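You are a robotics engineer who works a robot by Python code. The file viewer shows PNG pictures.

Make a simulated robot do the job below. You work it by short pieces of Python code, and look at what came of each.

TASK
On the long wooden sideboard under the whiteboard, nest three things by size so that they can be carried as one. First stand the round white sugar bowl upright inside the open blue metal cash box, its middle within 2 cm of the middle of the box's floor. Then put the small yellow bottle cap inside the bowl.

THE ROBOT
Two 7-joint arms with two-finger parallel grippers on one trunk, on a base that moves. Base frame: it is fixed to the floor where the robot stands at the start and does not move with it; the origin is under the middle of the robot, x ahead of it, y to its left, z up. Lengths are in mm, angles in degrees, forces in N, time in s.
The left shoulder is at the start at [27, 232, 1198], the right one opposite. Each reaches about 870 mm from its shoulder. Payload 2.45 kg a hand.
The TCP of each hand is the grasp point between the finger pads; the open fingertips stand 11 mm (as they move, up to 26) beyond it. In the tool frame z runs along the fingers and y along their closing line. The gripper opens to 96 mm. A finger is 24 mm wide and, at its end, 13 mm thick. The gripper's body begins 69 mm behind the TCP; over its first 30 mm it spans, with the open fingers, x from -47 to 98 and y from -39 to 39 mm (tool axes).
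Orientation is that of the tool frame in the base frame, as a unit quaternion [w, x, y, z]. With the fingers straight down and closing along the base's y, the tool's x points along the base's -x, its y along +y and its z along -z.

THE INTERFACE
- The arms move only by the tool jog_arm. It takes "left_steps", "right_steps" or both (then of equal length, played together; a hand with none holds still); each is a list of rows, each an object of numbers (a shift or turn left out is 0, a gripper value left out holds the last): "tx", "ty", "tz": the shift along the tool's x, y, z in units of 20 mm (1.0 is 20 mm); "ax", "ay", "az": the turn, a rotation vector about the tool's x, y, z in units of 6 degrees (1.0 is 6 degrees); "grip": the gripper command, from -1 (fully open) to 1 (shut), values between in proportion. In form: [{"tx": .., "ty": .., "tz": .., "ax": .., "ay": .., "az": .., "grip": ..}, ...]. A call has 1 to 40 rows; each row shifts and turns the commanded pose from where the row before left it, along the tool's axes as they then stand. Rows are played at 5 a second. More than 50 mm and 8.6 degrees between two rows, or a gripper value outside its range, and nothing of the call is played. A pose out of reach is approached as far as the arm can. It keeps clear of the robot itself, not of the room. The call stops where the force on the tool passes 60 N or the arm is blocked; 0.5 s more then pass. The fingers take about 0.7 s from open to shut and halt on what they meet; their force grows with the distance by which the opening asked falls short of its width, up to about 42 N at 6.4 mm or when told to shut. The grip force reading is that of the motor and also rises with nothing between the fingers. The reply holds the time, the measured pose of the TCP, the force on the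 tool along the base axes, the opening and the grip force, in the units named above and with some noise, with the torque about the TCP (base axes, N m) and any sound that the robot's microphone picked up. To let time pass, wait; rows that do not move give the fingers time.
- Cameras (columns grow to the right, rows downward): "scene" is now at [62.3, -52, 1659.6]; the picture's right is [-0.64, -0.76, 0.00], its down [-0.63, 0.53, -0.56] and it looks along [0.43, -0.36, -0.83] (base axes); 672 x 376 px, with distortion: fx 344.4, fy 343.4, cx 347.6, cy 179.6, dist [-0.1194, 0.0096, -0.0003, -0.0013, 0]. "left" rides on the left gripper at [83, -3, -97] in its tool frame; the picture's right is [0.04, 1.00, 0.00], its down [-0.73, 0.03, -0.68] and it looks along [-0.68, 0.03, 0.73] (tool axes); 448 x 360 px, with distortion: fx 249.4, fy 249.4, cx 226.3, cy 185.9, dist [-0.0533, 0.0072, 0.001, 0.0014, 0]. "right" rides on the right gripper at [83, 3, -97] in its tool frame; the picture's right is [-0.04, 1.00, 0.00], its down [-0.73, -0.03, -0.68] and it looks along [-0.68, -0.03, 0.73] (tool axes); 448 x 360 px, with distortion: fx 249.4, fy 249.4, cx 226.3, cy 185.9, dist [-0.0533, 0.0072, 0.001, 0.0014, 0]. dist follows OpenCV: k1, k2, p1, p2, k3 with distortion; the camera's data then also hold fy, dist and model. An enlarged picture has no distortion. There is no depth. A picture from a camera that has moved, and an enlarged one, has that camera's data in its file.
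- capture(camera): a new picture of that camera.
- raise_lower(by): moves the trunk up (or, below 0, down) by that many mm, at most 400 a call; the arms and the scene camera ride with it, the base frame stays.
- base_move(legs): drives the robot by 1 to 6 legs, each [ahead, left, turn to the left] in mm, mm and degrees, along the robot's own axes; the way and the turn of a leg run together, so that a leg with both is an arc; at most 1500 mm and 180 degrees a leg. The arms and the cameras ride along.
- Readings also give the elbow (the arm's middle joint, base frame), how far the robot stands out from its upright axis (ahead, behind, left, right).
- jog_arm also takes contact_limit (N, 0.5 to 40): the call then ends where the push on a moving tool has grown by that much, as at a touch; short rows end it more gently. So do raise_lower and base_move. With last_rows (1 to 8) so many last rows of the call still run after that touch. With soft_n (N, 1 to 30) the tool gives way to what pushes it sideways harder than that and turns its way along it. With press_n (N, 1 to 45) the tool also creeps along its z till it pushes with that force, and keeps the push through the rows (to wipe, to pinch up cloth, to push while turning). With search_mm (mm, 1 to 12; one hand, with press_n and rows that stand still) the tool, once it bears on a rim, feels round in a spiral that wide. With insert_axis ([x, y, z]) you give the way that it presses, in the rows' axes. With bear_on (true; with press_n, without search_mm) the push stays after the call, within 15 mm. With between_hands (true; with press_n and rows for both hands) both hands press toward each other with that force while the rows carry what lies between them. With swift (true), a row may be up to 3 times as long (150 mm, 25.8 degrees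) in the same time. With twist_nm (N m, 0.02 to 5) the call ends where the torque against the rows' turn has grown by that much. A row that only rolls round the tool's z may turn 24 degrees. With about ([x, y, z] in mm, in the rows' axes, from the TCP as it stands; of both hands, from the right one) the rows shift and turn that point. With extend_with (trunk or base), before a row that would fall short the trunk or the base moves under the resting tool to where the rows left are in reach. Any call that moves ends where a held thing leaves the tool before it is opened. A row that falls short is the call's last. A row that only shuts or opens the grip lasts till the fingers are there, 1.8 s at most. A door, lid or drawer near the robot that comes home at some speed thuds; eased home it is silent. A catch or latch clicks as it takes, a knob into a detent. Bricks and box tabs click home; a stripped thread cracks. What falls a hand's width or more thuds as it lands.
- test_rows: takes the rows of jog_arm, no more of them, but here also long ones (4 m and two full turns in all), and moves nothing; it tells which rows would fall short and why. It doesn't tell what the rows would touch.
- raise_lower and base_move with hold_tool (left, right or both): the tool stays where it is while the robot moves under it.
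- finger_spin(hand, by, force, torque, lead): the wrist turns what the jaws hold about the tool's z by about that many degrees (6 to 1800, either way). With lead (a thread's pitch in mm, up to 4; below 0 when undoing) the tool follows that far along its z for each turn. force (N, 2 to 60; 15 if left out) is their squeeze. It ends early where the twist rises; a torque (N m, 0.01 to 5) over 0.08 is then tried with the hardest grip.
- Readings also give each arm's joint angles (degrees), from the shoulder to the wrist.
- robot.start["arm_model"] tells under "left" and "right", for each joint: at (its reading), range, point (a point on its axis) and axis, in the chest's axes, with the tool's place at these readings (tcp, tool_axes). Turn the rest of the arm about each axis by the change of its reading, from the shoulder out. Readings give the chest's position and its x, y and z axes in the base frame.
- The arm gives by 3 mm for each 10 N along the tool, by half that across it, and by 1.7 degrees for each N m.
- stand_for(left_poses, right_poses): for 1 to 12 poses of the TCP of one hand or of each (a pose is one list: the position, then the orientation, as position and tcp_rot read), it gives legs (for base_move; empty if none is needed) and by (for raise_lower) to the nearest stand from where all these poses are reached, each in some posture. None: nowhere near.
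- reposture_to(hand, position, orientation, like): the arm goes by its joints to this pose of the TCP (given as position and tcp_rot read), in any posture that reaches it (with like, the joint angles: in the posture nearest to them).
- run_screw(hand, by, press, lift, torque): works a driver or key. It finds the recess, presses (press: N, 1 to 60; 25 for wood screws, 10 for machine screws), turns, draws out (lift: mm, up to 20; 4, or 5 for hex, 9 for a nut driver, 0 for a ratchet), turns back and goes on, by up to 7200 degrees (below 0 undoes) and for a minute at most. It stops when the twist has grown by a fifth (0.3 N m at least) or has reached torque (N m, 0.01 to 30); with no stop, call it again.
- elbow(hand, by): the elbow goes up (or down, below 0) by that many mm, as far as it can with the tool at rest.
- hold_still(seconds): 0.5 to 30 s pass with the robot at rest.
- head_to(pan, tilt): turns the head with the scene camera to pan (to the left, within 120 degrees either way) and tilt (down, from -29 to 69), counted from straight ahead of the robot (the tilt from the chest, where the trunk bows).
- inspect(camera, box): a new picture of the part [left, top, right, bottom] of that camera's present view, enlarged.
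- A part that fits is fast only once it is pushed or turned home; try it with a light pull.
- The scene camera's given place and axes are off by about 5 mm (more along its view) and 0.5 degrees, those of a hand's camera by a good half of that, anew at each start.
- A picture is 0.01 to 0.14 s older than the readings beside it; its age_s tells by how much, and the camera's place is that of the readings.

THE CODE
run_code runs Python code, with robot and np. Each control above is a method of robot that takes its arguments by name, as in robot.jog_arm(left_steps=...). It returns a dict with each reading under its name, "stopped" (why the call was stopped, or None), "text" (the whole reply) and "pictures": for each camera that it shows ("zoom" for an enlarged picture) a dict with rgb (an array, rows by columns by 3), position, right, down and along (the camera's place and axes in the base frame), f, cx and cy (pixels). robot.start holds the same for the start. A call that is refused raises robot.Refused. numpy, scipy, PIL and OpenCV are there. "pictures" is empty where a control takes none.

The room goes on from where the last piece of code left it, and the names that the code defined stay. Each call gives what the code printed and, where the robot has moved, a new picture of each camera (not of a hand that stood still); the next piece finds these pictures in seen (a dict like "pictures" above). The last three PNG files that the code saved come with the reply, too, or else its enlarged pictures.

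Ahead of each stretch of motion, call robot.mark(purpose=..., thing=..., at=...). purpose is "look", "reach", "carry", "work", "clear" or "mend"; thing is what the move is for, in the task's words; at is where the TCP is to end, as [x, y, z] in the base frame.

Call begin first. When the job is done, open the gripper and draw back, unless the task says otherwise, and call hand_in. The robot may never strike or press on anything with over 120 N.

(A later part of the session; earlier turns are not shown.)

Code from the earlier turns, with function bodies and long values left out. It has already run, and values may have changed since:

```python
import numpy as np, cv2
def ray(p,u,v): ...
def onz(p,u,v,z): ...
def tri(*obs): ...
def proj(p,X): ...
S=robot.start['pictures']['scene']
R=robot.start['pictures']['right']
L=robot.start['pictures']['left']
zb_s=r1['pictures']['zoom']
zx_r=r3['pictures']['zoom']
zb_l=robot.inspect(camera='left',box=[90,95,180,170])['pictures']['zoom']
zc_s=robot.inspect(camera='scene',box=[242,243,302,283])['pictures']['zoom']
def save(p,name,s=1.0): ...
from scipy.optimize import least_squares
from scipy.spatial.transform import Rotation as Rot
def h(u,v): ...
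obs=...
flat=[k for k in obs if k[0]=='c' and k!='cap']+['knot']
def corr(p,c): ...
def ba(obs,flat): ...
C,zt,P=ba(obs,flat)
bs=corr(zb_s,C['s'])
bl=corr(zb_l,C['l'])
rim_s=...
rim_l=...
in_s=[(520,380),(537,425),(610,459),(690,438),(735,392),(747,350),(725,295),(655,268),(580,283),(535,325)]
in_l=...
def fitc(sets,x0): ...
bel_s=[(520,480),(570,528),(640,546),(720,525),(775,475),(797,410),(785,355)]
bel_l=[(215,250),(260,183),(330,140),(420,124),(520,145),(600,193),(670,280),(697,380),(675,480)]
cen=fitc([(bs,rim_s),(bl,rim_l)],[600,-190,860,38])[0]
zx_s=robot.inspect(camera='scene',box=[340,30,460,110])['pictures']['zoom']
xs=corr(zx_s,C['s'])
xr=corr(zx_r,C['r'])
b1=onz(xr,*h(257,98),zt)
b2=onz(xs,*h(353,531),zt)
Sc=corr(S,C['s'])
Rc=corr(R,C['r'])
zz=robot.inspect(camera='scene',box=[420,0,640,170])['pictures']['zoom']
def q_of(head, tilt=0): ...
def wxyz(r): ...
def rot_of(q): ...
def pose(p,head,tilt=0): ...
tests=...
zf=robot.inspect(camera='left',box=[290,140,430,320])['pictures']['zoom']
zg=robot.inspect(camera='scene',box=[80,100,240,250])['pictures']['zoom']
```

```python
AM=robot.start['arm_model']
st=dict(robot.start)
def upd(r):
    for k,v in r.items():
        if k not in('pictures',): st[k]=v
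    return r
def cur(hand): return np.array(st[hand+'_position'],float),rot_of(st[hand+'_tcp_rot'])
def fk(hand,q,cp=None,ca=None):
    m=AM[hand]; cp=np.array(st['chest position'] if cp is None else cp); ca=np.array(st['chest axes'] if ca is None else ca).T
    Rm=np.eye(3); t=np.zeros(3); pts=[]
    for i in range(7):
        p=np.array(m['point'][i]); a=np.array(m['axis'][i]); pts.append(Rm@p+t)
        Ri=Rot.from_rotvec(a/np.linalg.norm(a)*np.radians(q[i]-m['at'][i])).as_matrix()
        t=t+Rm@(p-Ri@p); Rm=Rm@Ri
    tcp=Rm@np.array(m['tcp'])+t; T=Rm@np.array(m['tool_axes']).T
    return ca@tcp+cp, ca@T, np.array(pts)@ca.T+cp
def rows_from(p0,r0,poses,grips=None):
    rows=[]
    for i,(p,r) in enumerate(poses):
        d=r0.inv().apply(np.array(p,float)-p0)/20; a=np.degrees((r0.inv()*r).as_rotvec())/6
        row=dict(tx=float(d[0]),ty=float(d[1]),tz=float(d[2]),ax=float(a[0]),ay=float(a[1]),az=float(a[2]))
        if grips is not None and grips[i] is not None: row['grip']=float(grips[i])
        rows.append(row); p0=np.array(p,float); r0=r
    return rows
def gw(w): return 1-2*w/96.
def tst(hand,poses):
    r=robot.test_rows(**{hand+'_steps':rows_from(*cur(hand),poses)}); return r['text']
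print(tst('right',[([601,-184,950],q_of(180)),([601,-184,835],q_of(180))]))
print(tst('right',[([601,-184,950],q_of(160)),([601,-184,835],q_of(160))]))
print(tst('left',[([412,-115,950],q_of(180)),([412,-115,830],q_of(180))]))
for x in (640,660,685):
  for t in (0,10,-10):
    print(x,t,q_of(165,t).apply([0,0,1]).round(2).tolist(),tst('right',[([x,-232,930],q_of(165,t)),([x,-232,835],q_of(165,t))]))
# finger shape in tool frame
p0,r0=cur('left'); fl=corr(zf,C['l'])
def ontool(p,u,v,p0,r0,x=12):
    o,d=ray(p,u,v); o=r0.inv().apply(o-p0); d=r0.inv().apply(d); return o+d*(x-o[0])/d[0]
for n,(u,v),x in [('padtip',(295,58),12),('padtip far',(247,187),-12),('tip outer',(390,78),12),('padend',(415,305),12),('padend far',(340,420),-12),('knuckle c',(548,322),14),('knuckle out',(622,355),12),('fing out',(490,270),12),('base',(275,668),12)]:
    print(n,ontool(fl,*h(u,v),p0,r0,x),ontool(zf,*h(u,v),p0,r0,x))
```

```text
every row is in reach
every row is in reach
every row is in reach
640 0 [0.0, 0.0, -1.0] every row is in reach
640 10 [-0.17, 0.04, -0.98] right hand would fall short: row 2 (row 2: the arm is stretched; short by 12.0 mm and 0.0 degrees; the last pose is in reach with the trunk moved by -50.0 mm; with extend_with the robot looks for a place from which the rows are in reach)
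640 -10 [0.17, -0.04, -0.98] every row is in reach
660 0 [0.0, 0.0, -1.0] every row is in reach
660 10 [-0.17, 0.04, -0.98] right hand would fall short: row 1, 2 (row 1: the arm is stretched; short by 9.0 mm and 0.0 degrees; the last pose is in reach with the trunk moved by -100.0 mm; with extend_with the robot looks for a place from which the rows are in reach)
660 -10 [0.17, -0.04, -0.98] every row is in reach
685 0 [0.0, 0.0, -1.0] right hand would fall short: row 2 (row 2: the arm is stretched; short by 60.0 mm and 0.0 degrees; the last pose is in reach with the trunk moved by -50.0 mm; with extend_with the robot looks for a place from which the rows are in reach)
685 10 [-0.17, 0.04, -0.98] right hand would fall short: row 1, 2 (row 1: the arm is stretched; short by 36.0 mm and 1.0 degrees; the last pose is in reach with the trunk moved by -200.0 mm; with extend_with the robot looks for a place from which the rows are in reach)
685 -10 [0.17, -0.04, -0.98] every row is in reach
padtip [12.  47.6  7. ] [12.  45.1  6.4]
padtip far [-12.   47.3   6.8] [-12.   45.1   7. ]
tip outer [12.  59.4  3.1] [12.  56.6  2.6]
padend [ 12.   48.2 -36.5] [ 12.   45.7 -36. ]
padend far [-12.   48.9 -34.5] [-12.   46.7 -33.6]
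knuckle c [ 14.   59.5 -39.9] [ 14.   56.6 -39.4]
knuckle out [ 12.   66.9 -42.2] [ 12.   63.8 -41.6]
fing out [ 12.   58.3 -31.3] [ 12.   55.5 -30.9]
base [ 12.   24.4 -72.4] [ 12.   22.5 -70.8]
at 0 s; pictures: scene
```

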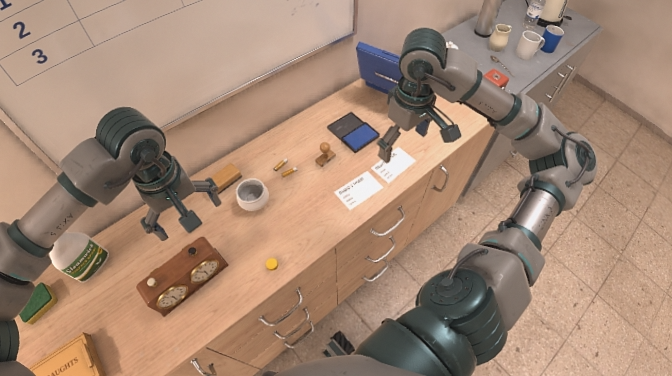

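```python
from scipy.spatial.transform import Slerp
from math import comb
def bez(ctrl,r0,r1,n,ease=0.7):
    ctrl=np.array(ctrl,float); k=len(ctrl)-1
    tt=np.linspace(0,1,400); Pn=sum(comb(k,i)*((1-tt)**(k-i)*tt**i)[:,None]*ctrl[i] for i in range(k+1))
    s=np.r_[0,np.cumsum(np.linalg.norm(np.diff(Pn,axis=0),axis=1))]+tt*1e-6; s/=s[-1]
    u=np.arange(1,n+1)/n; u=ease*(1-np.cos(np.pi*u))/2+(1-ease)*u; u=np.clip(u,0,1)
    sl=Slerp([0,1],Rot.concatenate([r0,r1]))
    return [(np.array([np.interp(a,s,Pn[:,j]) for j in range(3)]),sl(a)) for a in u]
def mk(hand,ctrl,r1,n,w=None,ease=0.7):
    p0,r0=cur(hand); ps=bez([p0]+list(ctrl),r0,r1,n,ease)
    g=None if w is None else [gw(x) for x in np.linspace(min(96,st[hand+'_grip_width']),w,n+1)[1:]]
    return rows_from(p0,r0,ps,g)
def mx(rows): return max(20*np.linalg.norm([r.get(k,0) for k in('tx','ty','tz')]) for r in rows),max(6*np.linalg.norm([r.get(k,0) for k in('ax','ay','az')]) for r in rows)
cs=corr(zc_s,C['s'])
print('cap dia',np.linalg.norm(onz(cs,282,196,811)-onz(cs,389,186,811)),np.linalg.norm(onz(cs,340,140,811)-onz(cs,330,243,811)))
rows=mk('left',[[430,-80,1050],[412,-115,990],[412,-115,895]],q_of(180),9,w=52)
print(mx(rows),robot.test_rows(left_steps=rows)['text'])
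robot.mark(purpose='reach',thing='small yellow bottle cap',at=[412,-115,831])
r=upd(robot.jog_arm(left_steps=rows)); print(r['text'])
```

```text
cap dia 29.965182550339122 30.091997479116483
(np.float64(39.37575132478789), np.float64(0.02510050540396646)) every row is in reach
t: 2.9
left_position: [410.5, -114.8, 896.6]
left_tcp_rot: [0.0, -0.001, 1.0, 0.002]
left_ft_force: [1.1, 0.4, -0.5]
left_moment: [0.03, 0.0, -0.02]
left_grip_width: 52.2
left_grasp_force: 0.1
left_joint angles: [86.4, -0.4, -99.1, 87.2, -95.3, 80.7, -91.4]
left_elbow: [368.4, 198.5, 1161.8]
right_position: [322.1, -437.8, 1128.2]
right_tcp_rot: [-0.001, 0.0, 1.0, 0.001]
right_ft_force: [-0.1, 0.4, -0.3]
right_moment: [0.02, 0.01, -0.01]
right_grip_width: 95.8
right_grasp_force: 0.1
right_joint angles: [49.3, 86.7, -20.0, 120.4, -77.5, 114.7, -145.0]
right_elbow: [65.4, -570.4, 1199.1]
left joints allow a turn about the tool's z of: [80.0, -280.0]
trunk travel left (down, up): [-366.0, 201.0]
robot x, y, heading: [-0.9, -0.7, -0.0]
stands out: [459.0, 275.0, 286.0, 648.0]
chest position: [10.6, -4.8, 1198.0]
chest axes: [[0.9994, 0.0001, -0.0358], [0.0, 1.0, 0.0034], [0.0358, -0.0034, 0.9994]]
head pan, tilt: [-40.1, 55.8]
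at 3 s; pictures: scene, left
```

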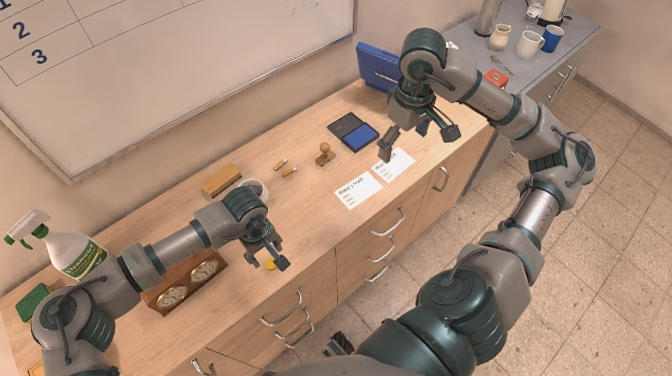

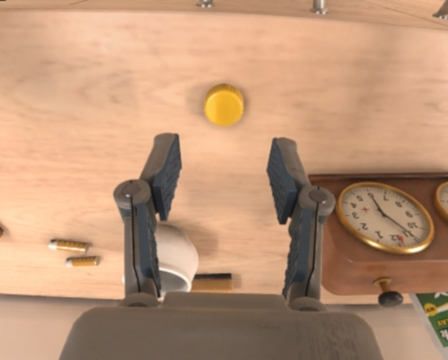

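```python
L1=seen['left']
zc_l=robot.inspect(camera='left',box=[140,65,310,200])['pictures']['zoom']
save(zc_l,'a.png',2)
zk_l=robot.inspect(camera='left',box=[30,205,240,310])['pictures']['zoom']
save(zk_l,'b.png',2)
zf2=robot.inspect(camera='left',box=[105,120,345,310])['pictures']['zoom']
save(zf2,'c.png',2)
```

```text
at 3 s; pictures: a.png, b.png, c.png
```

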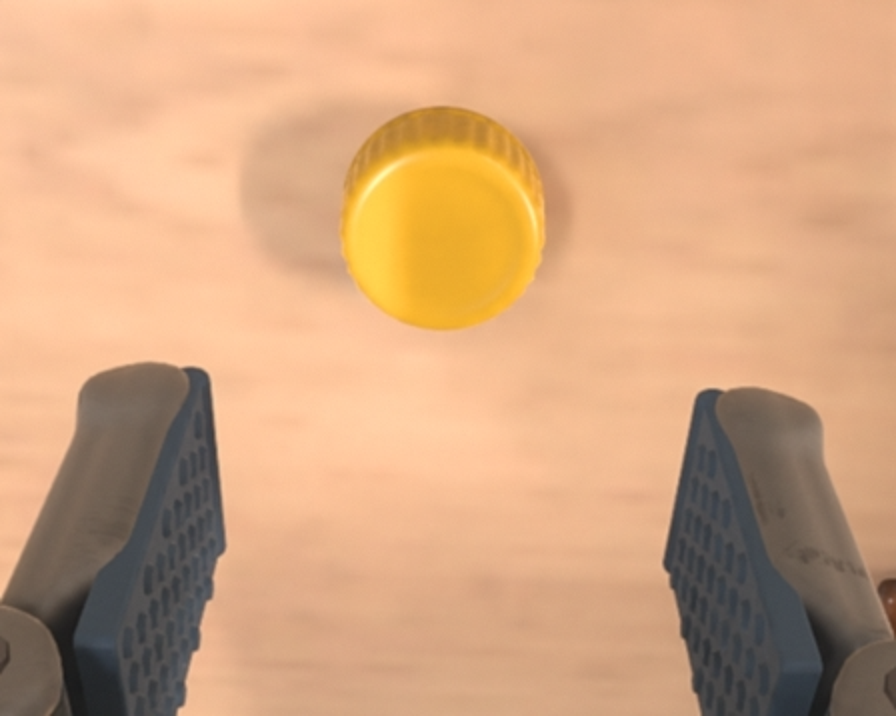

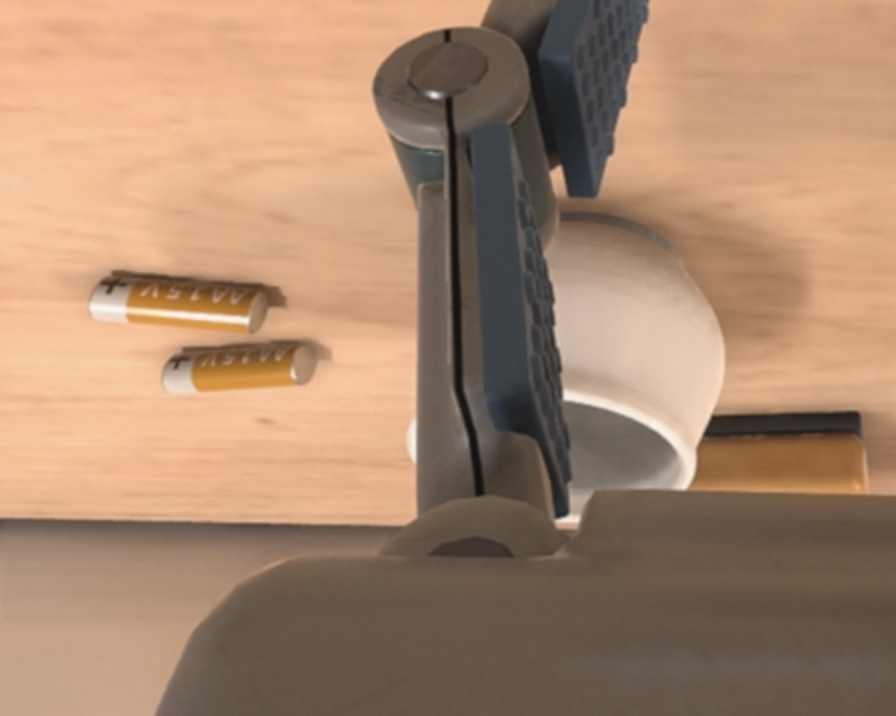

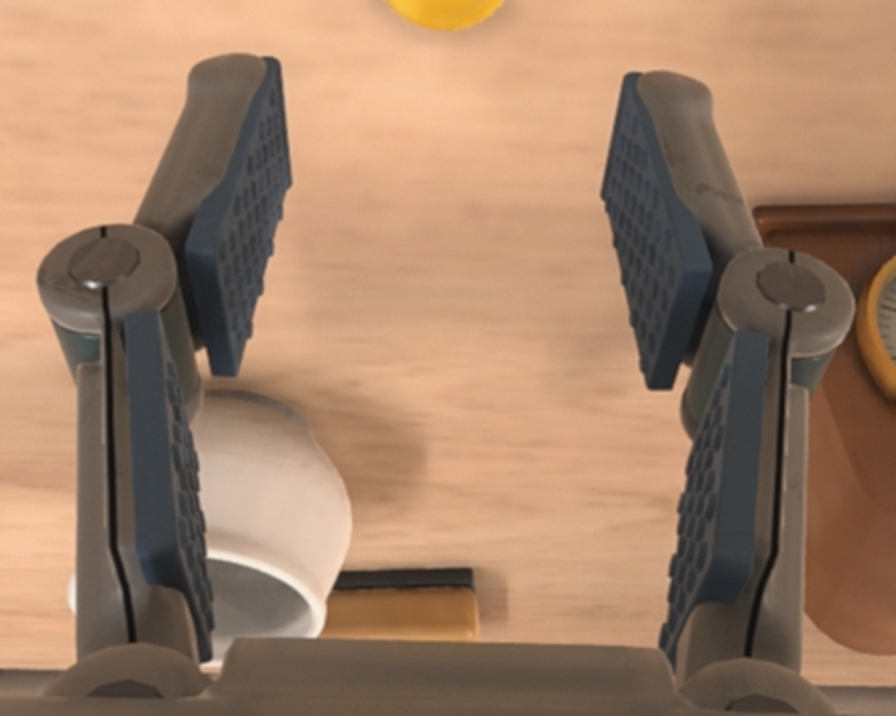

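```python
obs['cap'].append(('l',zc_l,*h(443,236)))
obs['knot'].append(('l',zk_l,*h(264,421)))
C,zt,P=ba(obs,flat)
p0,r0=cur('left')
def pair(p,a,b,w,p0,r0):
    o,d1=ray(p,*a); _,d2=ray(p,*b); o=r0.inv().apply(o-p0); d1=r0.inv().apply(d1); d2=r0.inv().apply(d2)
    s=np.linalg.lstsq(np.stack([-d1,d2],1),np.array([0,w,0.]),rcond=None)[0]
    return o+(s[0]*d1+s[1]*d2)/2
for p in (zc_l,corr(zc_l,C['l'])):
    print('cam in tool',r0.inv().apply(p['position']-p0))
    print('near',pair(p,h(210,369),h(696,391),52.2,p0,r0),'far',pair(p,h(228,552),h(663,570),52.2,p0,r0))
    top=[(341,235),(355,285),(390,318),(443,331),(495,318),(532,283),(546,235)]
    bot=[(352,165),(385,122),(443,105),(500,124),(535,165)]
    for z in (808,811,814):
        f=least_squares(lambda x:[np.linalg.norm(onz(p,*h(u,v),z)[:2]-x[:2])-x[2] for u,v in top],[412,-115,15]).x
        g=least_squares(lambda x:[np.linalg.norm(onz(p,*h(u,v),x[0])[:2]-f[:2])-f[2] for u,v in bot],[800]).x
        print(z,f,g)
```

```text
{'s': array([ 3.88,  0.31,  0.38, -0.06,  0.88, -0.06]), 'r': array([-0.24,  1.35,  4.21, -0.13, -0.08,  0.25]), 'l': array([ 1.48, -0.48, -2.43, -0.09,  0.03, -0.3 ])} zt 800.6856545182933 3.0149561354603978 cost 7.296486829992129
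c1A [ 481.8 -379.2  800.7]
c1B [ 476.  -506.   800.7]
c1C [ 399.9 -502.4  800.7]
c1D [ 405.9 -375.5  800.7]
c2A [ 477.  -521.2  800.7]
c2B [ 482.  -648.1  800.7]
c2C [ 406.1 -651.   800.7]
c2D [ 401.1 -523.8  800.7]
knot [ 712.4 -325.2  800.6]
ball [ 591.  -435.3  861.8]
cap [ 412.3 -115.3  813.4]
cam in tool [ 82.7  -3.7 -97.3]
near [ 9.3 -0.8 23.2] far [-15.2  -0.8  22.6]
808 [ 416.5 -116.3   15.6] [795.6]
811 [ 415.  -116.4   15.4] [798.8]
814 [ 413.6 -116.4   15.1] [802.]
cam in tool [ 84.8  -2.4 -98.8]
near [11.2  0.5 21.6] far [-13.4   0.6  21. ]
808 [ 415.5 -115.2   15.8] [795.5]
811 [ 414.  -115.2   15.5] [798.7]
814 [ 412.6 -115.3   15.3] [801.9]
at 3 s; pictures: none, as the robot has not moved
```

```python
rows=mk('left',[[412,-115.5,830]],q_of(180),5,w=42)
rows+=[dict(grip=gw(26))]
r=upd(robot.jog_arm(left_steps=rows)); print(r['text'])
z=robot.inspect(camera='left',box=[150,95,300,215])['pictures']['zoom']; save(z,'a.png',2); zg_l=z
```

```text
t: 5.3
left_position: [412.1, -115.3, 831.5]
left_tcp_rot: [0.002, 0.0, 1.0, -0.005]
left_ft_force: [0.4, -0.3, 0.4]
left_moment: [0.0, -0.02, 0.01]
left_grip_width: 30.9
left_grasp_force: 24.6
left_joint angles: [80.5, -1.5, -103.5, 82.6, -100.3, 75.0, -93.0]
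left_elbow: [361.7, 197.3, 1123.3]
right_position: [322.1, -437.9, 1128.2]
right_tcp_rot: [-0.001, 0.0, 1.0, 0.001]
right_ft_force: [-0.9, 0.5, -0.5]
right_moment: [-0.03, -0.02, 0.02]
right_grip_width: 95.8
right_grasp_force: 0.0
right_joint angles: [49.3, 86.7, -20.0, 120.4, -77.5, 114.7, -144.9]
right_elbow: [69.3, -572.5, 1198.1]
left joints allow a turn about the tool's z of: [70.0, -300.0]
trunk travel left (down, up): [-366.0, 201.0]
robot x, y, heading: [-0.9, -0.7, -0.0]
stands out: [459.0, 275.0, 287.0, 648.0]
chest position: [10.6, -4.9, 1198.0]
chest axes: [[0.9994, 0.0001, -0.0358], [0.0, 1.0, 0.0035], [0.0358, -0.0035, 0.9994]]
head pan, tilt: [-40.1, 55.8]
at 5 s; pictures: scene, left, a.png
```

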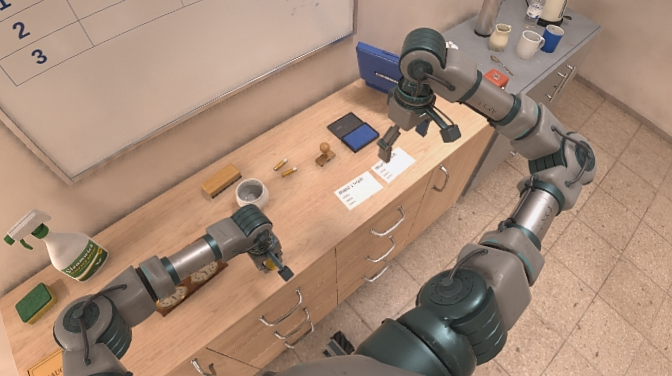

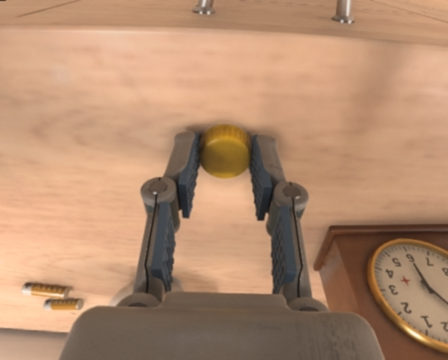

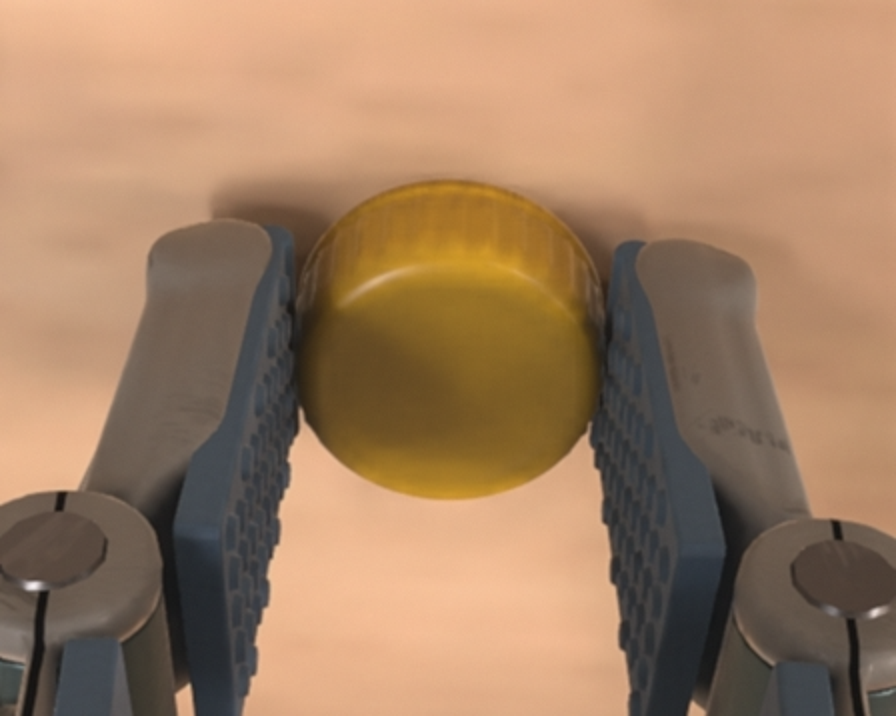

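```python
RB=q_of(182,-15); G=np.array([601,-184,834.])
hov=G-72*RB.apply([0,0,1])
lr=mk('left',[[412,-115,1040],[412,-80,1080],[410,170,1085]],q_of(190),15)
rr=mk('right',[[450,-330,1110],G-200*RB.apply([0,0,1]),hov],RB,15)
print(mx(lr),mx(rr),robot.test_rows(left_steps=lr,right_steps=rr)['text'])
robot.mark(purpose='reach',thing='round white sugar bowl',at=G.tolist())
r=upd(robot.jog_arm(left_steps=lr,right_steps=rr)); print(r['text'])
zb_r=robot.inspect(camera='right',box=[90,40,360,260])['pictures']['zoom']; save(zb_r,'a.png',2)
```

```text
(np.float64(42.72413498761142), np.float64(0.9334670072670432)) (np.float64(42.214276863769165), np.float64(1.4202858946044266)) every row is in reach
t: 9.4
left_position: [411.0, 168.7, 1085.6]
left_tcp_rot: [-0.002, -0.084, 0.996, 0.002]
left_ft_force: [-0.2, 1.4, 0.7]
left_moment: [-0.02, 0.01, -0.02]
left_grip_width: 30.9
left_grasp_force: 24.9
left_joint angles: [101.6, 45.7, -84.3, 117.0, -78.2, 98.4, -97.9]
left_elbow: [284.7, 456.4, 1243.7]
right_position: [583.5, -186.9, 905.1]
right_tcp_rot: [0.132, -0.018, 0.991, 0.001]
right_ft_force: [0.0, 0.8, -0.1]
right_moment: [0.01, 0.05, 0.01]
right_grip_width: 95.8
right_grasp_force: 0.0
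right_joint angles: [70.3, 36.9, -73.4, 90.7, -118.7, 83.2, -130.9]
right_elbow: [298.6, -417.3, 1097.3]
left joints allow a turn about the tool's z of: [70.0, -270.0]
right joints allow a turn about the tool's z of: [330.0, -40.0]
trunk travel left (down, up): [-366.0, 201.0]
robot x, y, heading: [-0.9, -0.7, -0.0]
stands out: [608.0, 275.0, 524.0, 492.0]
chest position: [10.6, -0.2, 1198.2]
chest axes: [[0.9993, 0.0001, -0.0371], [-0.0001, 1.0, 0.0], [0.0371, 0.0, 0.9993]]
head pan, tilt: [-40.1, 55.8]
at 9 s; pictures: scene, right, left, a.png
```

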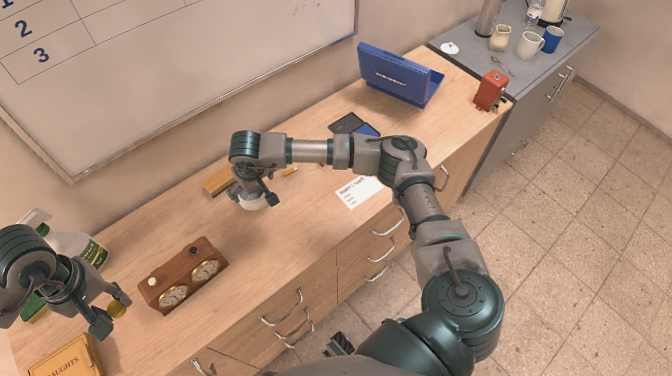

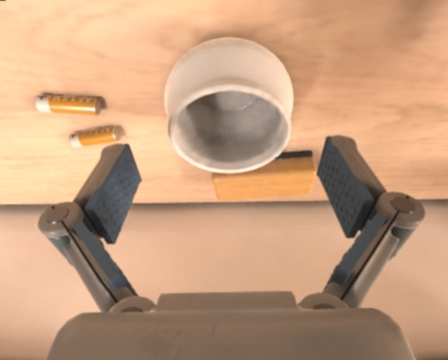

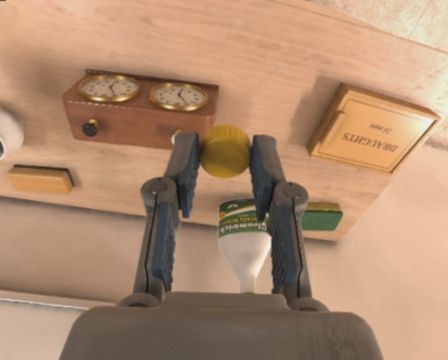

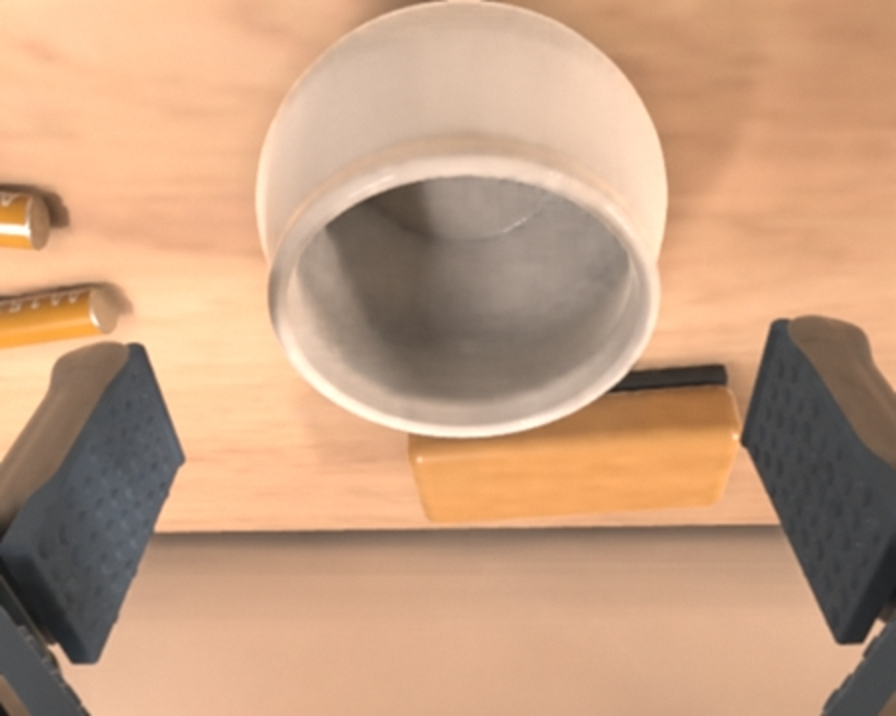

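```python
p0,r0=cur('right')
rim_r=[(267,295),(280,345),(320,392),(380,424),(465,438),(545,424),(610,390),(648,342),(661,295)]
in_r=[(300,262),(335,218),(390,189),(465,175),(540,187),(595,215),(628,255)]
for p in (zb_r,corr(zb_r,C['r'])):
    print('cam in tool',r0.inv().apply(p['position']-p0))
    print('near',pair(p,h(143,343),h(772,321),95.8,p0,r0),'far',pair(p,h(186,461),h(740,442),95.8,p0,r0))
    for z in (860,863,866,869):
        f=least_squares(lambda x:[np.linalg.norm(onz(p,*h(u,v),z)[:2]-x[:2])-x[2] for u,v in rim_r],[601,-184,39])
        print(z,f.x,np.abs(f.fun).max().round(2),'tool',r0.inv().apply(np.r_[f.x[:2],834]-p0), np.array([np.linalg.norm(onz(p,*h(u,v),z+1)[:2]-f.x[:2]) for u,v in in_r]))
    for z in (825,830,835,840): 
        a=onz(p,*h(255,200),z); b=onz(p,*h(668,200),z); print('belly',z,a,b,np.linalg.norm(a-b))
zx2=robot.inspect(camera='scene',box=[345,30,520,125])['pictures']['zoom']; save(zx2,'a.png',2)
```

```text
cam in tool [ 83.9   5.8 -96.7]
near [19.   3.6  6.4] far [-5.   3.7  6.3]
860 [ 601.9 -181.4   40.9] 0.47 tool [ 0.7  5.  73.5] [37.2 37.9 38.1 38.4 38.  37.7 37. ]
863 [ 598.7 -181.5   39.8] 0.46 tool [ 3.8  5.1 72.6] [36.2 37.  37.2 37.4 37.1 36.8 36. ]
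866 [ 595.5 -181.6   38.8] 0.44 tool [ 6.9  5.1 71.8] [35.3 36.  36.2 36.5 36.1 35.8 35.1]
869 [ 592.3 -181.6   37.7] 0.43 tool [10.   5.1 71. ] [34.3 35.  35.2 35.5 35.1 34.8 34.1]
belly 825 [ 596.8 -229.3  825. ] [ 597.6 -133.6  825. ] 95.69685736276763
belly 830 [ 592.8 -227.8  830. ] [ 593.7 -135.3  830. ] 92.53854523858386
belly 835 [ 588.9 -226.4  835. ] [ 589.7 -137.   835. ] 89.38023311440011
belly 840 [ 584.9 -224.9  840. ] [ 585.7 -138.7  840. ] 86.2219209902164
cam in tool [ 80.    5.4 -94.6]
near [15.   3.1  8.4] far [-9.   3.1  8.3]
860 [ 605.7 -181.7   40.6] 0.53 tool [-3.   4.6 74.5] [37.1 37.9 38.  38.3 37.9 37.5 36.7]
863 [ 602.4 -181.8   39.5] 0.52 tool [ 0.2  4.6 73.6] [36.1 36.9 37.1 37.3 36.9 36.5 35.8]
866 [ 599.2 -181.9   38.5] 0.5 tool [ 3.3  4.7 72.8] [35.2 35.9 36.1 36.3 35.9 35.6 34.8]
869 [ 596.  -181.9   37.4] 0.49 tool [ 6.4  4.7 71.9] [34.2 34.9 35.1 35.4 35.  34.6 33.9]
belly 825 [ 600.4 -229.2  825. ] [ 601.9 -134.1  825. ] 95.17928787702975
belly 830 [ 596.5 -227.8  830. ] [ 597.9 -135.8  830. ] 92.01508891362572
belly 835 [ 592.5 -226.3  835. ] [ 593.8 -137.5  835. ] 88.85088995022166
belly 840 [ 588.6 -224.8  840. ] [ 589.8 -139.2  840. ] 85.6866909868176
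at 9 s; pictures: a.png
```

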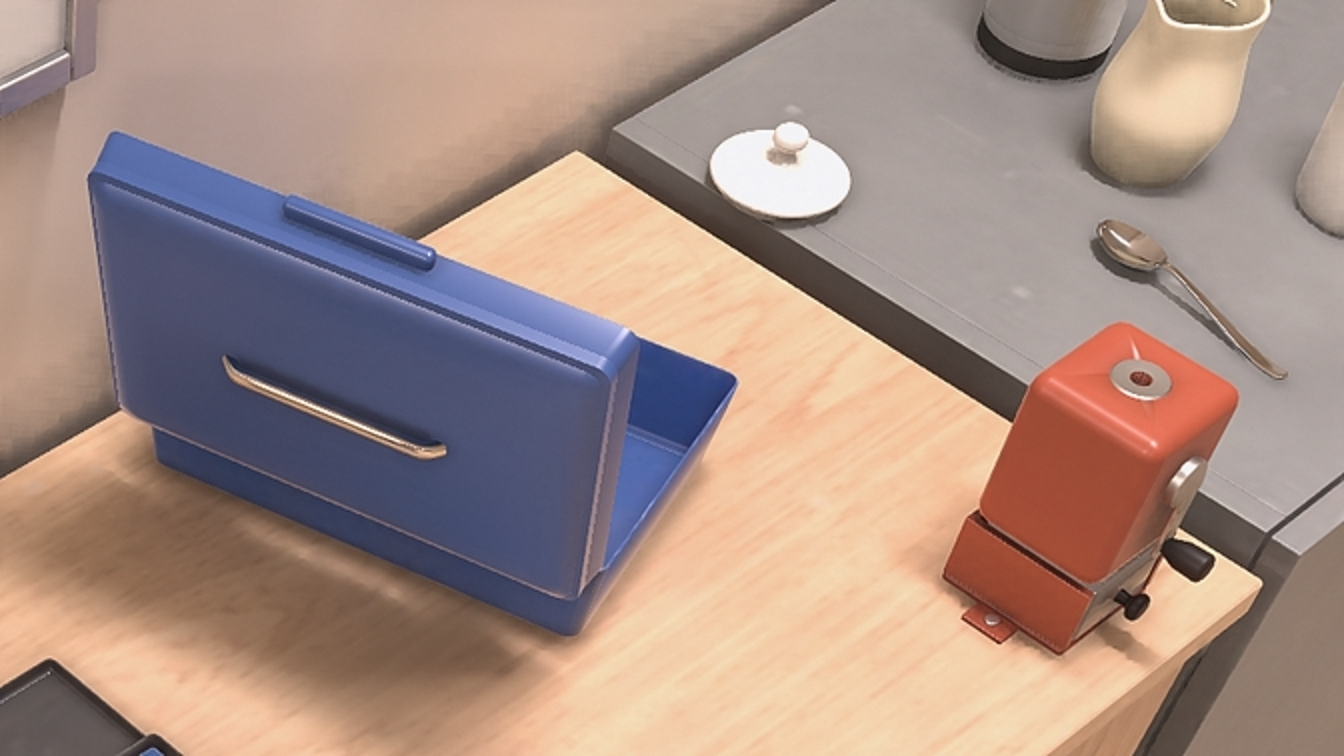

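```python
G=np.array([602.5,-184.7,832.5])
rr=mk('right',[G],RB,7)
rr+=[dict(tz=0.0),dict(grip=gw(82))]
r=upd(robot.jog_arm(right_steps=rr)); print(r['text'])
zh_r=robot.inspect(camera='right',box=[90,60,380,300])['pictures']['zoom']; save(zh_r,'a.png',2)
Gp,Gr=cur('right')
x2=corr(zx2,C['s']); xr=corr(zx_r,C['r'])
print('base near',tri((x2,*h(571,636)),(xr,*h(257,98))),onz(x2,*h(571,636),zt),'base far',onz(x2,*h(157,462),zt))
print('lid top near',tri((x2,*h(632,331)),(xr,*h(40,412))),tri((x2,*h(606,370)),(xr,*h(100,392))))
print('hinge near',tri((x2,*h(603,568)),(xr,*h(205,149))))
for z in (850,855,860): print(z,onz(x2,*h(741,378),z),onz(x2,*h(640,337),z))
print('floor corner',onz(x2,*h(688,447),802))
print('sharpener',onz(x2,*h(945,580),zt),onz(x2,*h(1062,655),zt),onz(x2,*h(1150,450),920),onz(x2,*h(1150,450),940))
```

```text
t: 11.6
left_position: [411.0, 168.8, 1085.2]
left_tcp_rot: [-0.002, -0.084, 0.996, 0.002]
left_ft_force: [0.1, 0.6, 0.0]
left_mean force: [-0.2, -0.05, -0.2]
left_moment: [0.03, 0.04, -0.01]
left_grip_width: 30.9
left_grasp_force: 24.3
left_joint angles: [101.6, 45.8, -84.3, 117.1, -78.2, 98.3, -97.9]
left_elbow: [284.7, 456.4, 1243.7]
right_position: [601.8, -183.7, 831.2]
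right_tcp_rot: [0.131, -0.019, 0.991, 0.001]
right_ft_force: [1.2, -0.6, -0.1]
right_mean force: [0.09, -0.25, 0.08]
right_moment: [-0.04, -0.01, 0.03]
right_grip_width: 88.5
right_grasp_force: 25.9
right_joint angles: [65.9, 32.5, -76.3, 80.3, -122.3, 74.8, -134.2]
right_elbow: [304.6, -394.3, 1068.1]
right joints allow a turn about the tool's z of: [330.0, -40.0]
trunk travel left (down, up): [-366.0, 201.0]
robot x, y, heading: [-0.9, -0.7, -0.0]
stands out: [627.0, 275.0, 524.0, 468.0]
chest position: [10.8, -0.0, 1198.2]
chest axes: [[0.9993, 0.0, -0.0373], [0.0, 1.0, -0.0001], [0.0373, 0.0001, 0.9993]]
head pan, tilt: [-40.1, 55.8]
base near (array([ 548.9, -840.7,  800.5]), [1.6, 1.6]) [ 548.7 -838.6  800.7] base far [ 769.3 -767.8  800.7]
lid top near (array([ 528.7, -790.6, 1014.2]), [0.4, 0.4]) (array([ 521.1, -766.1, 1011.9]), [0.4, 0.4])
hinge near (array([ 537.1, -830.5,  857.2]), [0.5, 0.5])
850 [ 588.9 -993.5  850. ] [ 642.3 -978.4  850. ]
855 [ 585.6 -987.7  855. ] [ 638.7 -972.6  855. ]
860 [ 582.4 -981.8  860. ] [ 635.1 -966.9  860. ]
floor corner [ 602.1 -986.1  802. ]
sharpener [  456.2 -1011.1   800.7] [  387.3 -1013.1   800.7] [  394.2 -1015.8   920. ] [ 385.2 -989.6  940. ]
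at 12 s; pictures: scene, right, a.png
```

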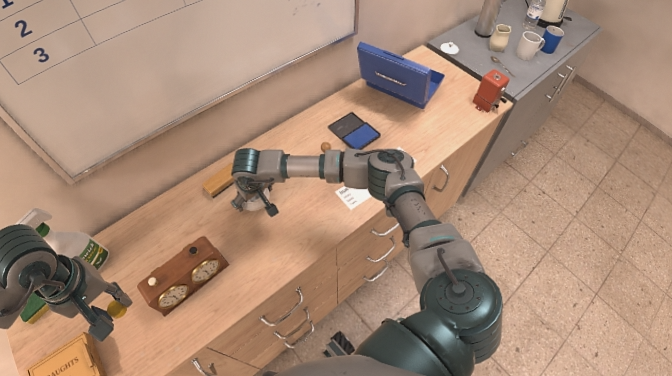

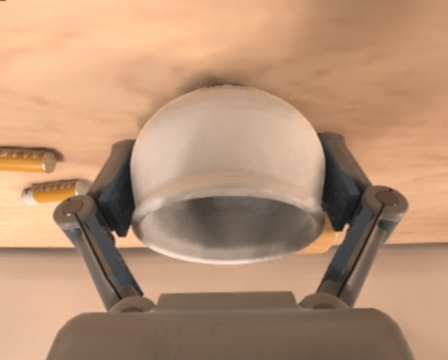

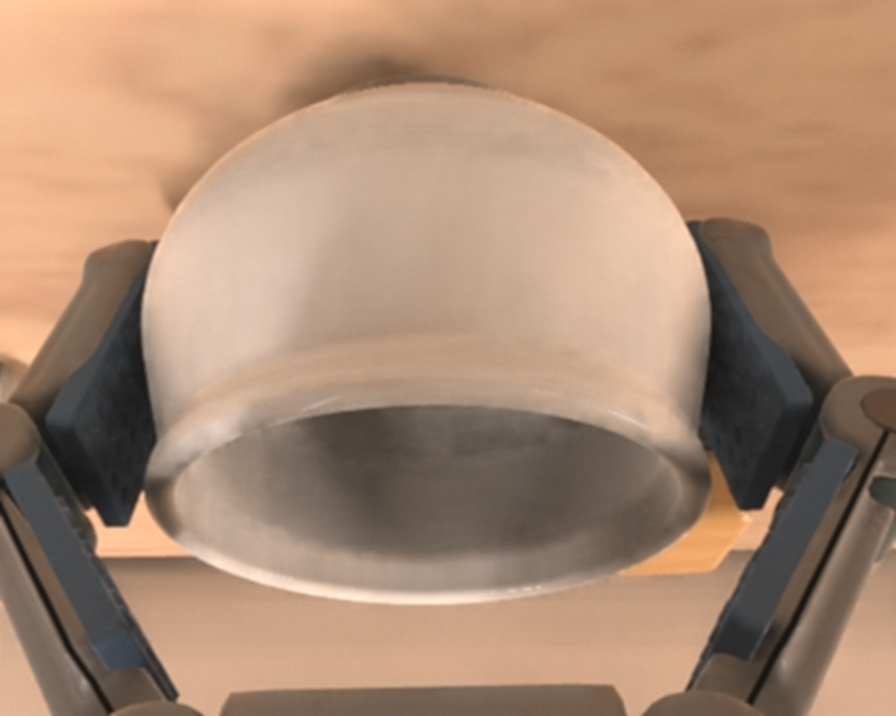

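```python
rr=mk('right',[[601,-184,1000],[560,-200,1105]],RB,11)
print(mx(rr),robot.test_rows(right_steps=rr)['text'])
robot.mark(purpose='carry',thing='round white sugar bowl',at=[679,-877,833])
r=upd(robot.jog_arm(right_steps=rr)); print(r['text'])
zh2=robot.inspect(camera='right',box=[90,60,380,300])['pictures']['zoom']; save(zh2,'a.png',2)
```

```text
(np.float64(35.420945722793434), np.float64(0.03187263541841461)) every row is in reach
t: 13.2
left_position: [411.2, 169.7, 1087.1]
left_tcp_rot: [-0.002, -0.084, 0.996, 0.002]
left_ft_force: [0.0, 0.1, -0.9]
left_moment: [0.0, -0.05, -0.01]
left_grip_width: 30.9
left_grasp_force: 24.7
left_joint angles: [101.6, 45.8, -84.3, 117.1, -78.3, 98.3, -97.9]
left_elbow: [284.7, 456.4, 1243.7]
right_position: [588.8, -189.1, 991.3]
right_tcp_rot: [0.132, -0.016, 0.991, 0.003]
right_ft_force: [0.1, -0.4, 0.6]
right_moment: [-0.01, 0.03, 0.02]
right_grip_width: 81.7
right_grasp_force: 0.0
right_joint angles: [78.5, 37.1, -70.9, 91.4, -112.1, 90.7, -131.5]
right_elbow: [312.6, -416.2, 1137.9]
right joints allow a turn about the tool's z of: [320.0, -40.0]
trunk travel left (down, up): [-365.0, 202.0]
robot x, y, heading: [-0.9, -0.7, -0.0]
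stands out: [613.0, 275.0, 525.0, 494.0]
chest position: [10.2, -0.0, 1198.2]
chest axes: [[0.9993, 0.0, -0.0367], [0.0, 1.0, -0.0002], [0.0367, 0.0002, 0.9993]]
head pan, tilt: [-40.1, 55.8]
stopped in row 7 (right hand): the held thing left the tool; the commanded pose is now the measured one
at 13 s; pictures: scene, right, a.png
```

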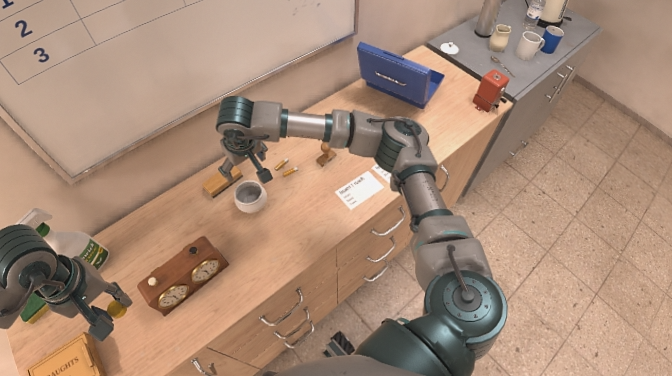

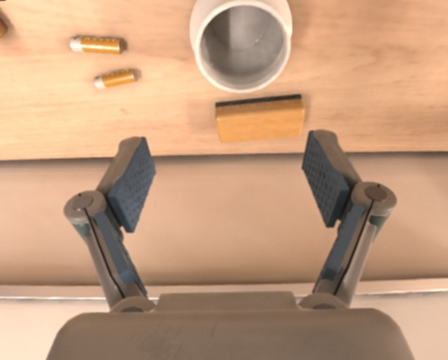

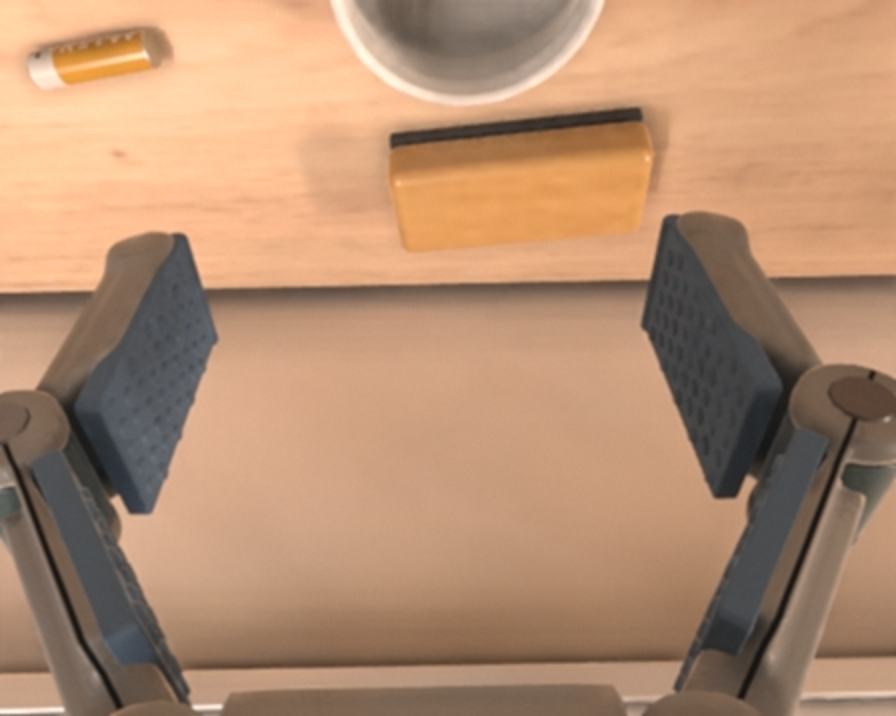

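```python
def camfix(p,pos,rot,dt):
    q=dict(p); q['position']=np.array(p['position'])+rot.apply(dt); return q
p0,r0=cur('right')
print('cam in tool',r0.inv().apply(zh2['position']-p0), Gr.inv().apply(zh_r['position']-Gp))
print('near',pair(zh2,h(186,235),h(664,215),81.7,p0,r0),'far',pair(zh2,h(219,339),h(641,326),81.7,p0,r0))
print('padend near',pair(zh2,h(97,403),h(759,379),81.7,p0,r0),'far',pair(zh2,h(151,512),h(715,497),81.7,p0,r0))
dtR=np.array([-7,-3.65,4.])
pg=camfix(zh_r,Gp,Gr,dtR)
rim_g=[(146,487),(165,535),(230,574),(330,599),(430,604),(540,592),(630,565),(690,525),(711,480)]
for z in (858,861,864,867,870):
    f=least_squares(lambda x:[np.linalg.norm(onz(pg,*h(u,v),z)[:2]-x[:2])-x[2] for u,v in rim_g],[601,-184,39])
    print(z,f.x,np.abs(f.fun).max().round(2),'belly in tool',Gr.inv().apply(np.r_[f.x[:2],z-33]-Gp))
zb2_s=robot.inspect(camera='scene',box=[200,150,312,234])['pictures']['zoom']; save(zb2_s,'a.png',2)
zb2_r=robot.inspect(camera='right',box=[170,0,310,110])['pictures']['zoom']; save(zb2_r,'b.png',2)
```

```text
cam in tool [ 83.    2.5 -97.6] [ 83.    4.4 -97.6]
near [18.4  0.1 10.6] far [-5.5  0.2 10.9]
padend near [ 21.3   0.2 -33.4] far [ -1.5   0.2 -33.4]
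858 [ 623.  -185.8   45.6] 1.3 belly in tool [-18.8  -2.9  11.5]
861 [ 614.9 -185.8   42.5] 1.21 belly in tool [-11.7  -2.6   6.5]
864 [ 606.7 -185.9   39.3] 1.12 belly in tool [-4.6 -2.4  1.5]
867 [ 598.6 -185.9   36.2] 1.03 belly in tool [ 2.4 -2.1 -3.5]
870 [ 590.5 -186.    33.1] 0.94 belly in tool [ 9.5 -1.8 -8.6]
at 13 s; pictures: a.png, b.png
```

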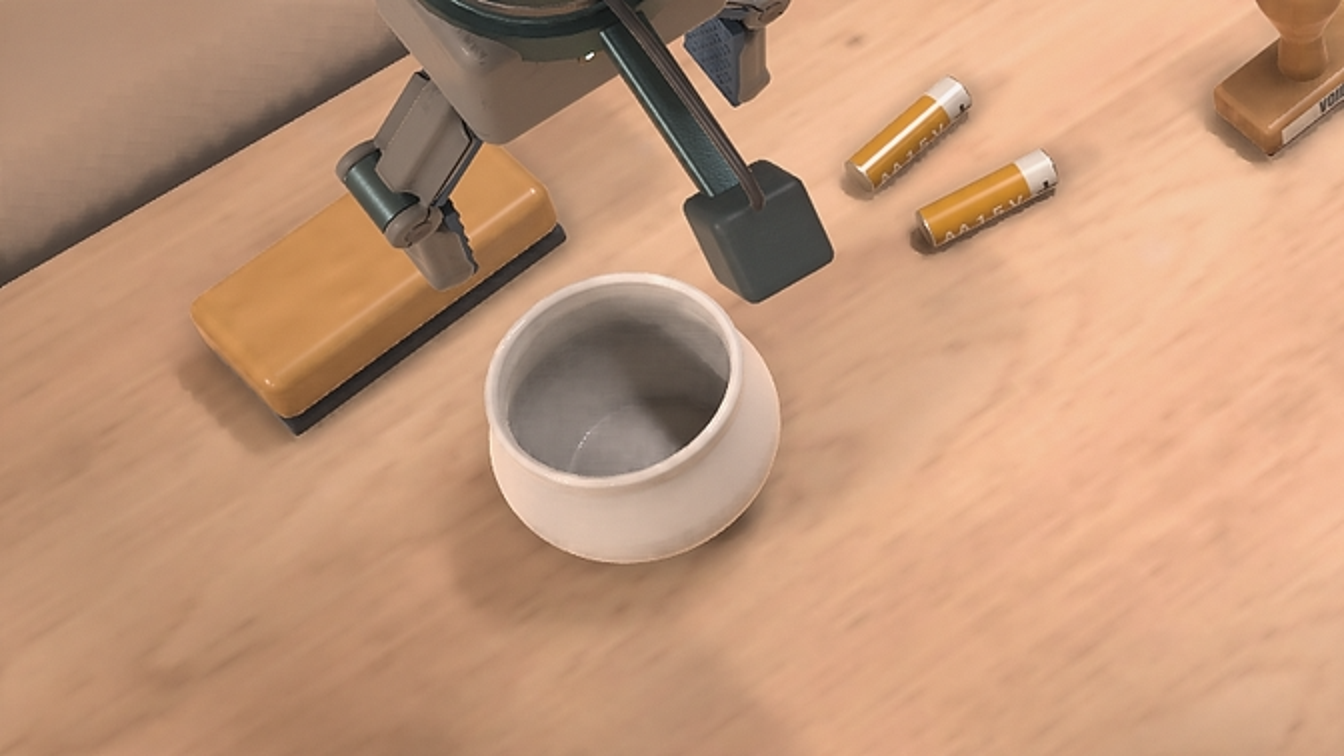

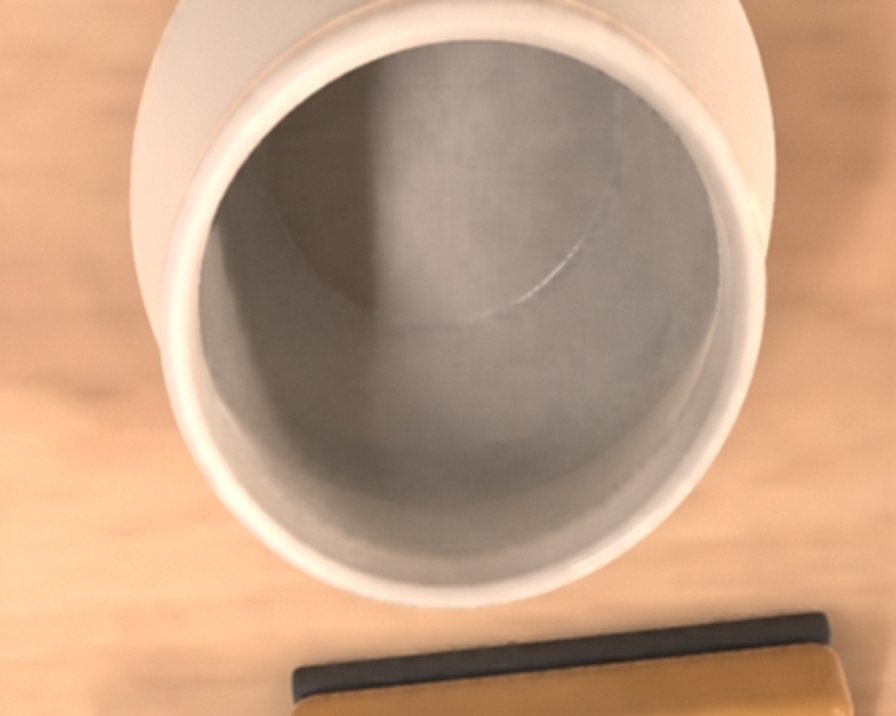

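```python
br=corr(zb2_r,C['r']); bs2=corr(zb2_s,C['s'])
rim_r2=[(160,330),(175,415),(225,505),(300,568),(380,600),(455,608),(560,587),(650,535),(720,455),(758,360),(766,290)]
rim_s2=[(485,395),(502,338),(552,292),(632,272),(697,288),(733,327),(745,376),(727,429),(672,473),(602,489),(532,472),(495,432)]
print(fitc([(br,rim_r2),(bs2,rim_s2)],[600,-175,865,39]))
for z in (862,865,868):
  for p,pts in ((br,rim_r2),(bs2,rim_s2)):
    f=least_squares(lambda x:[np.linalg.norm(onz(p,*h(u,v),z)[:2]-x[:2])-x[2] for u,v in pts],[601,-184,39]); print(z,f.x)
print('knot now',onz(corr(zh2,C['r']),*h(120,154),zt))
cen=fitc([(br,rim_r2),(bs2,rim_s2)],[600,-175,865,39])[0]
inn=[(199,310),(225,195),(300,100),(385,55),(480,39),(580,62),(670,125),(712,210),(720,280)]
for z in (856,859,862,865):
    f=least_squares(lambda x:[np.linalg.norm(onz(br,*h(u,v),z)[:2]-x[:2])-x[2] for u,v in inn],[601,-184,35]); print('inner',z,f.x,np.abs(f.fun).max())
fl_=[(265,170),(300,255),(360,305),(440,322),(520,300),(580,245),(620,150)]
for z in (803,806,809):
    f=least_squares(lambda x:[np.linalg.norm(onz(br,*h(u,v),z)[:2]-x[:2])-x[2] for u,v in fl_],[601,-184,35]); print('floor',z,f.x)
```

```text
(array([ 602.5, -174.7,  861.4,   39.6]), np.float64(1.2225059865158272))
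862 [ 601.7 -174.8   39.6]
862 [ 602.3 -174.7   39.7]
865 [ 600. -175.   39.]
865 [ 600.3 -174.2   39.5]
868 [ 598.3 -175.3   38.4]
868 [ 598.3 -173.7   39.4]
knot now [ 710.9 -325.7  800.7]
inner 856 [ 602.9 -175.1   35. ] 0.3773506663993871
inner 859 [ 601.3 -175.3   34.5] 0.37187396715734167
inner 862 [ 599.6 -175.5   34. ] 0.3663972676702514
inner 865 [ 597.9 -175.7   33.5] 0.3609205683086003
floor 803 [ 602.3 -174.9   27.6]
floor 806 [ 600.9 -175.1   27.2]
floor 809 [ 599.6 -175.2   26.9]
at 13 s; pictures: none, as the robot has not moved
```

```python
RP=Rot.from_rotvec([np.radians(-10),0,0])*q_of(180,-15)
print(RP.apply([0,0,100]))
G=np.array([599.5,-211.3,862.])
rr=mk('right',[G-80*RP.apply([0,0,1]),G],RP,9)
for row,w in zip(rr,[68,54,42,36,36,36,36,34,32]): row['grip']=gw(w)
rr+=[dict(tz=0.0),dict(grip=gw(18)),dict(grip=1.0),dict(tz=0.0),dict(tz=0.0)]
print(mx(rr),robot.test_rows(right_steps=rr)['text'])
robot.mark(purpose='mend',thing='round white sugar bowl',at=G.tolist())
r=upd(robot.jog_arm(right_steps=rr)); print(r['text'])
Gp,Gr=cur('right')
zp_r=robot.inspect(camera='right',box=[150,20,400,240])['pictures']['zoom']; save(zp_r,'a.png',2)
zp_s=robot.inspect(camera='scene',box=[200,150,312,234])['pictures']['zoom']; save(zp_s,'b.png',2)
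```

```text
[ 25.9 -16.8 -95.1]
(np.float64(20.548098897446437), np.float64(1.5911432568757036)) every row is in reach
t: 16.8
left_position: [411.7, 169.6, 1087.0]
left_tcp_rot: [-0.002, -0.084, 0.996, 0.002]
left_ft_force: [0.1, -0.7, -0.4]
left_mean force: [0.16, 0.05, -0.11]
left_moment: [0.0, -0.01, 0.04]
left_grip_width: 30.9
left_grasp_force: 24.9
left_joint angles: [101.6, 45.8, -84.3, 117.1, -78.2, 98.3, -97.9]
left_elbow: [284.7, 456.4, 1243.7]
right_position: [599.0, -210.1, 861.4]
right_tcp_rot: [0.129, -0.01, 0.988, -0.087]
right_ft_force: [0.7, 1.1, -0.5]
right_mean force: [-0.11, -0.08, 0.06]
right_moment: [-0.01, 0.01, -0.02]
right_grip_width: 8.1
right_grasp_force: 41.6
right_joint angles: [71.1, 33.1, -80.6, 83.0, -125.0, 83.3, -130.5]
right_elbow: [313.1, -394.9, 1095.7]
right joints allow a turn about the tool's z of: [330.0, -40.0]
trunk travel left (down, up): [-365.0, 202.0]
robot x, y, heading: [-0.9, -0.7, -0.0]
stands out: [624.0, 275.0, 524.0, 469.0]
chest position: [10.8, -0.1, 1198.1]
chest axes: [[0.9993, 0.0, -0.0373], [0.0, 1.0, -0.0001], [0.0373, 0.0001, 0.9993]]
head pan, tilt: [-40.1, 55.8]
at 17 s; pictures: scene, right, a.png, b.png
```

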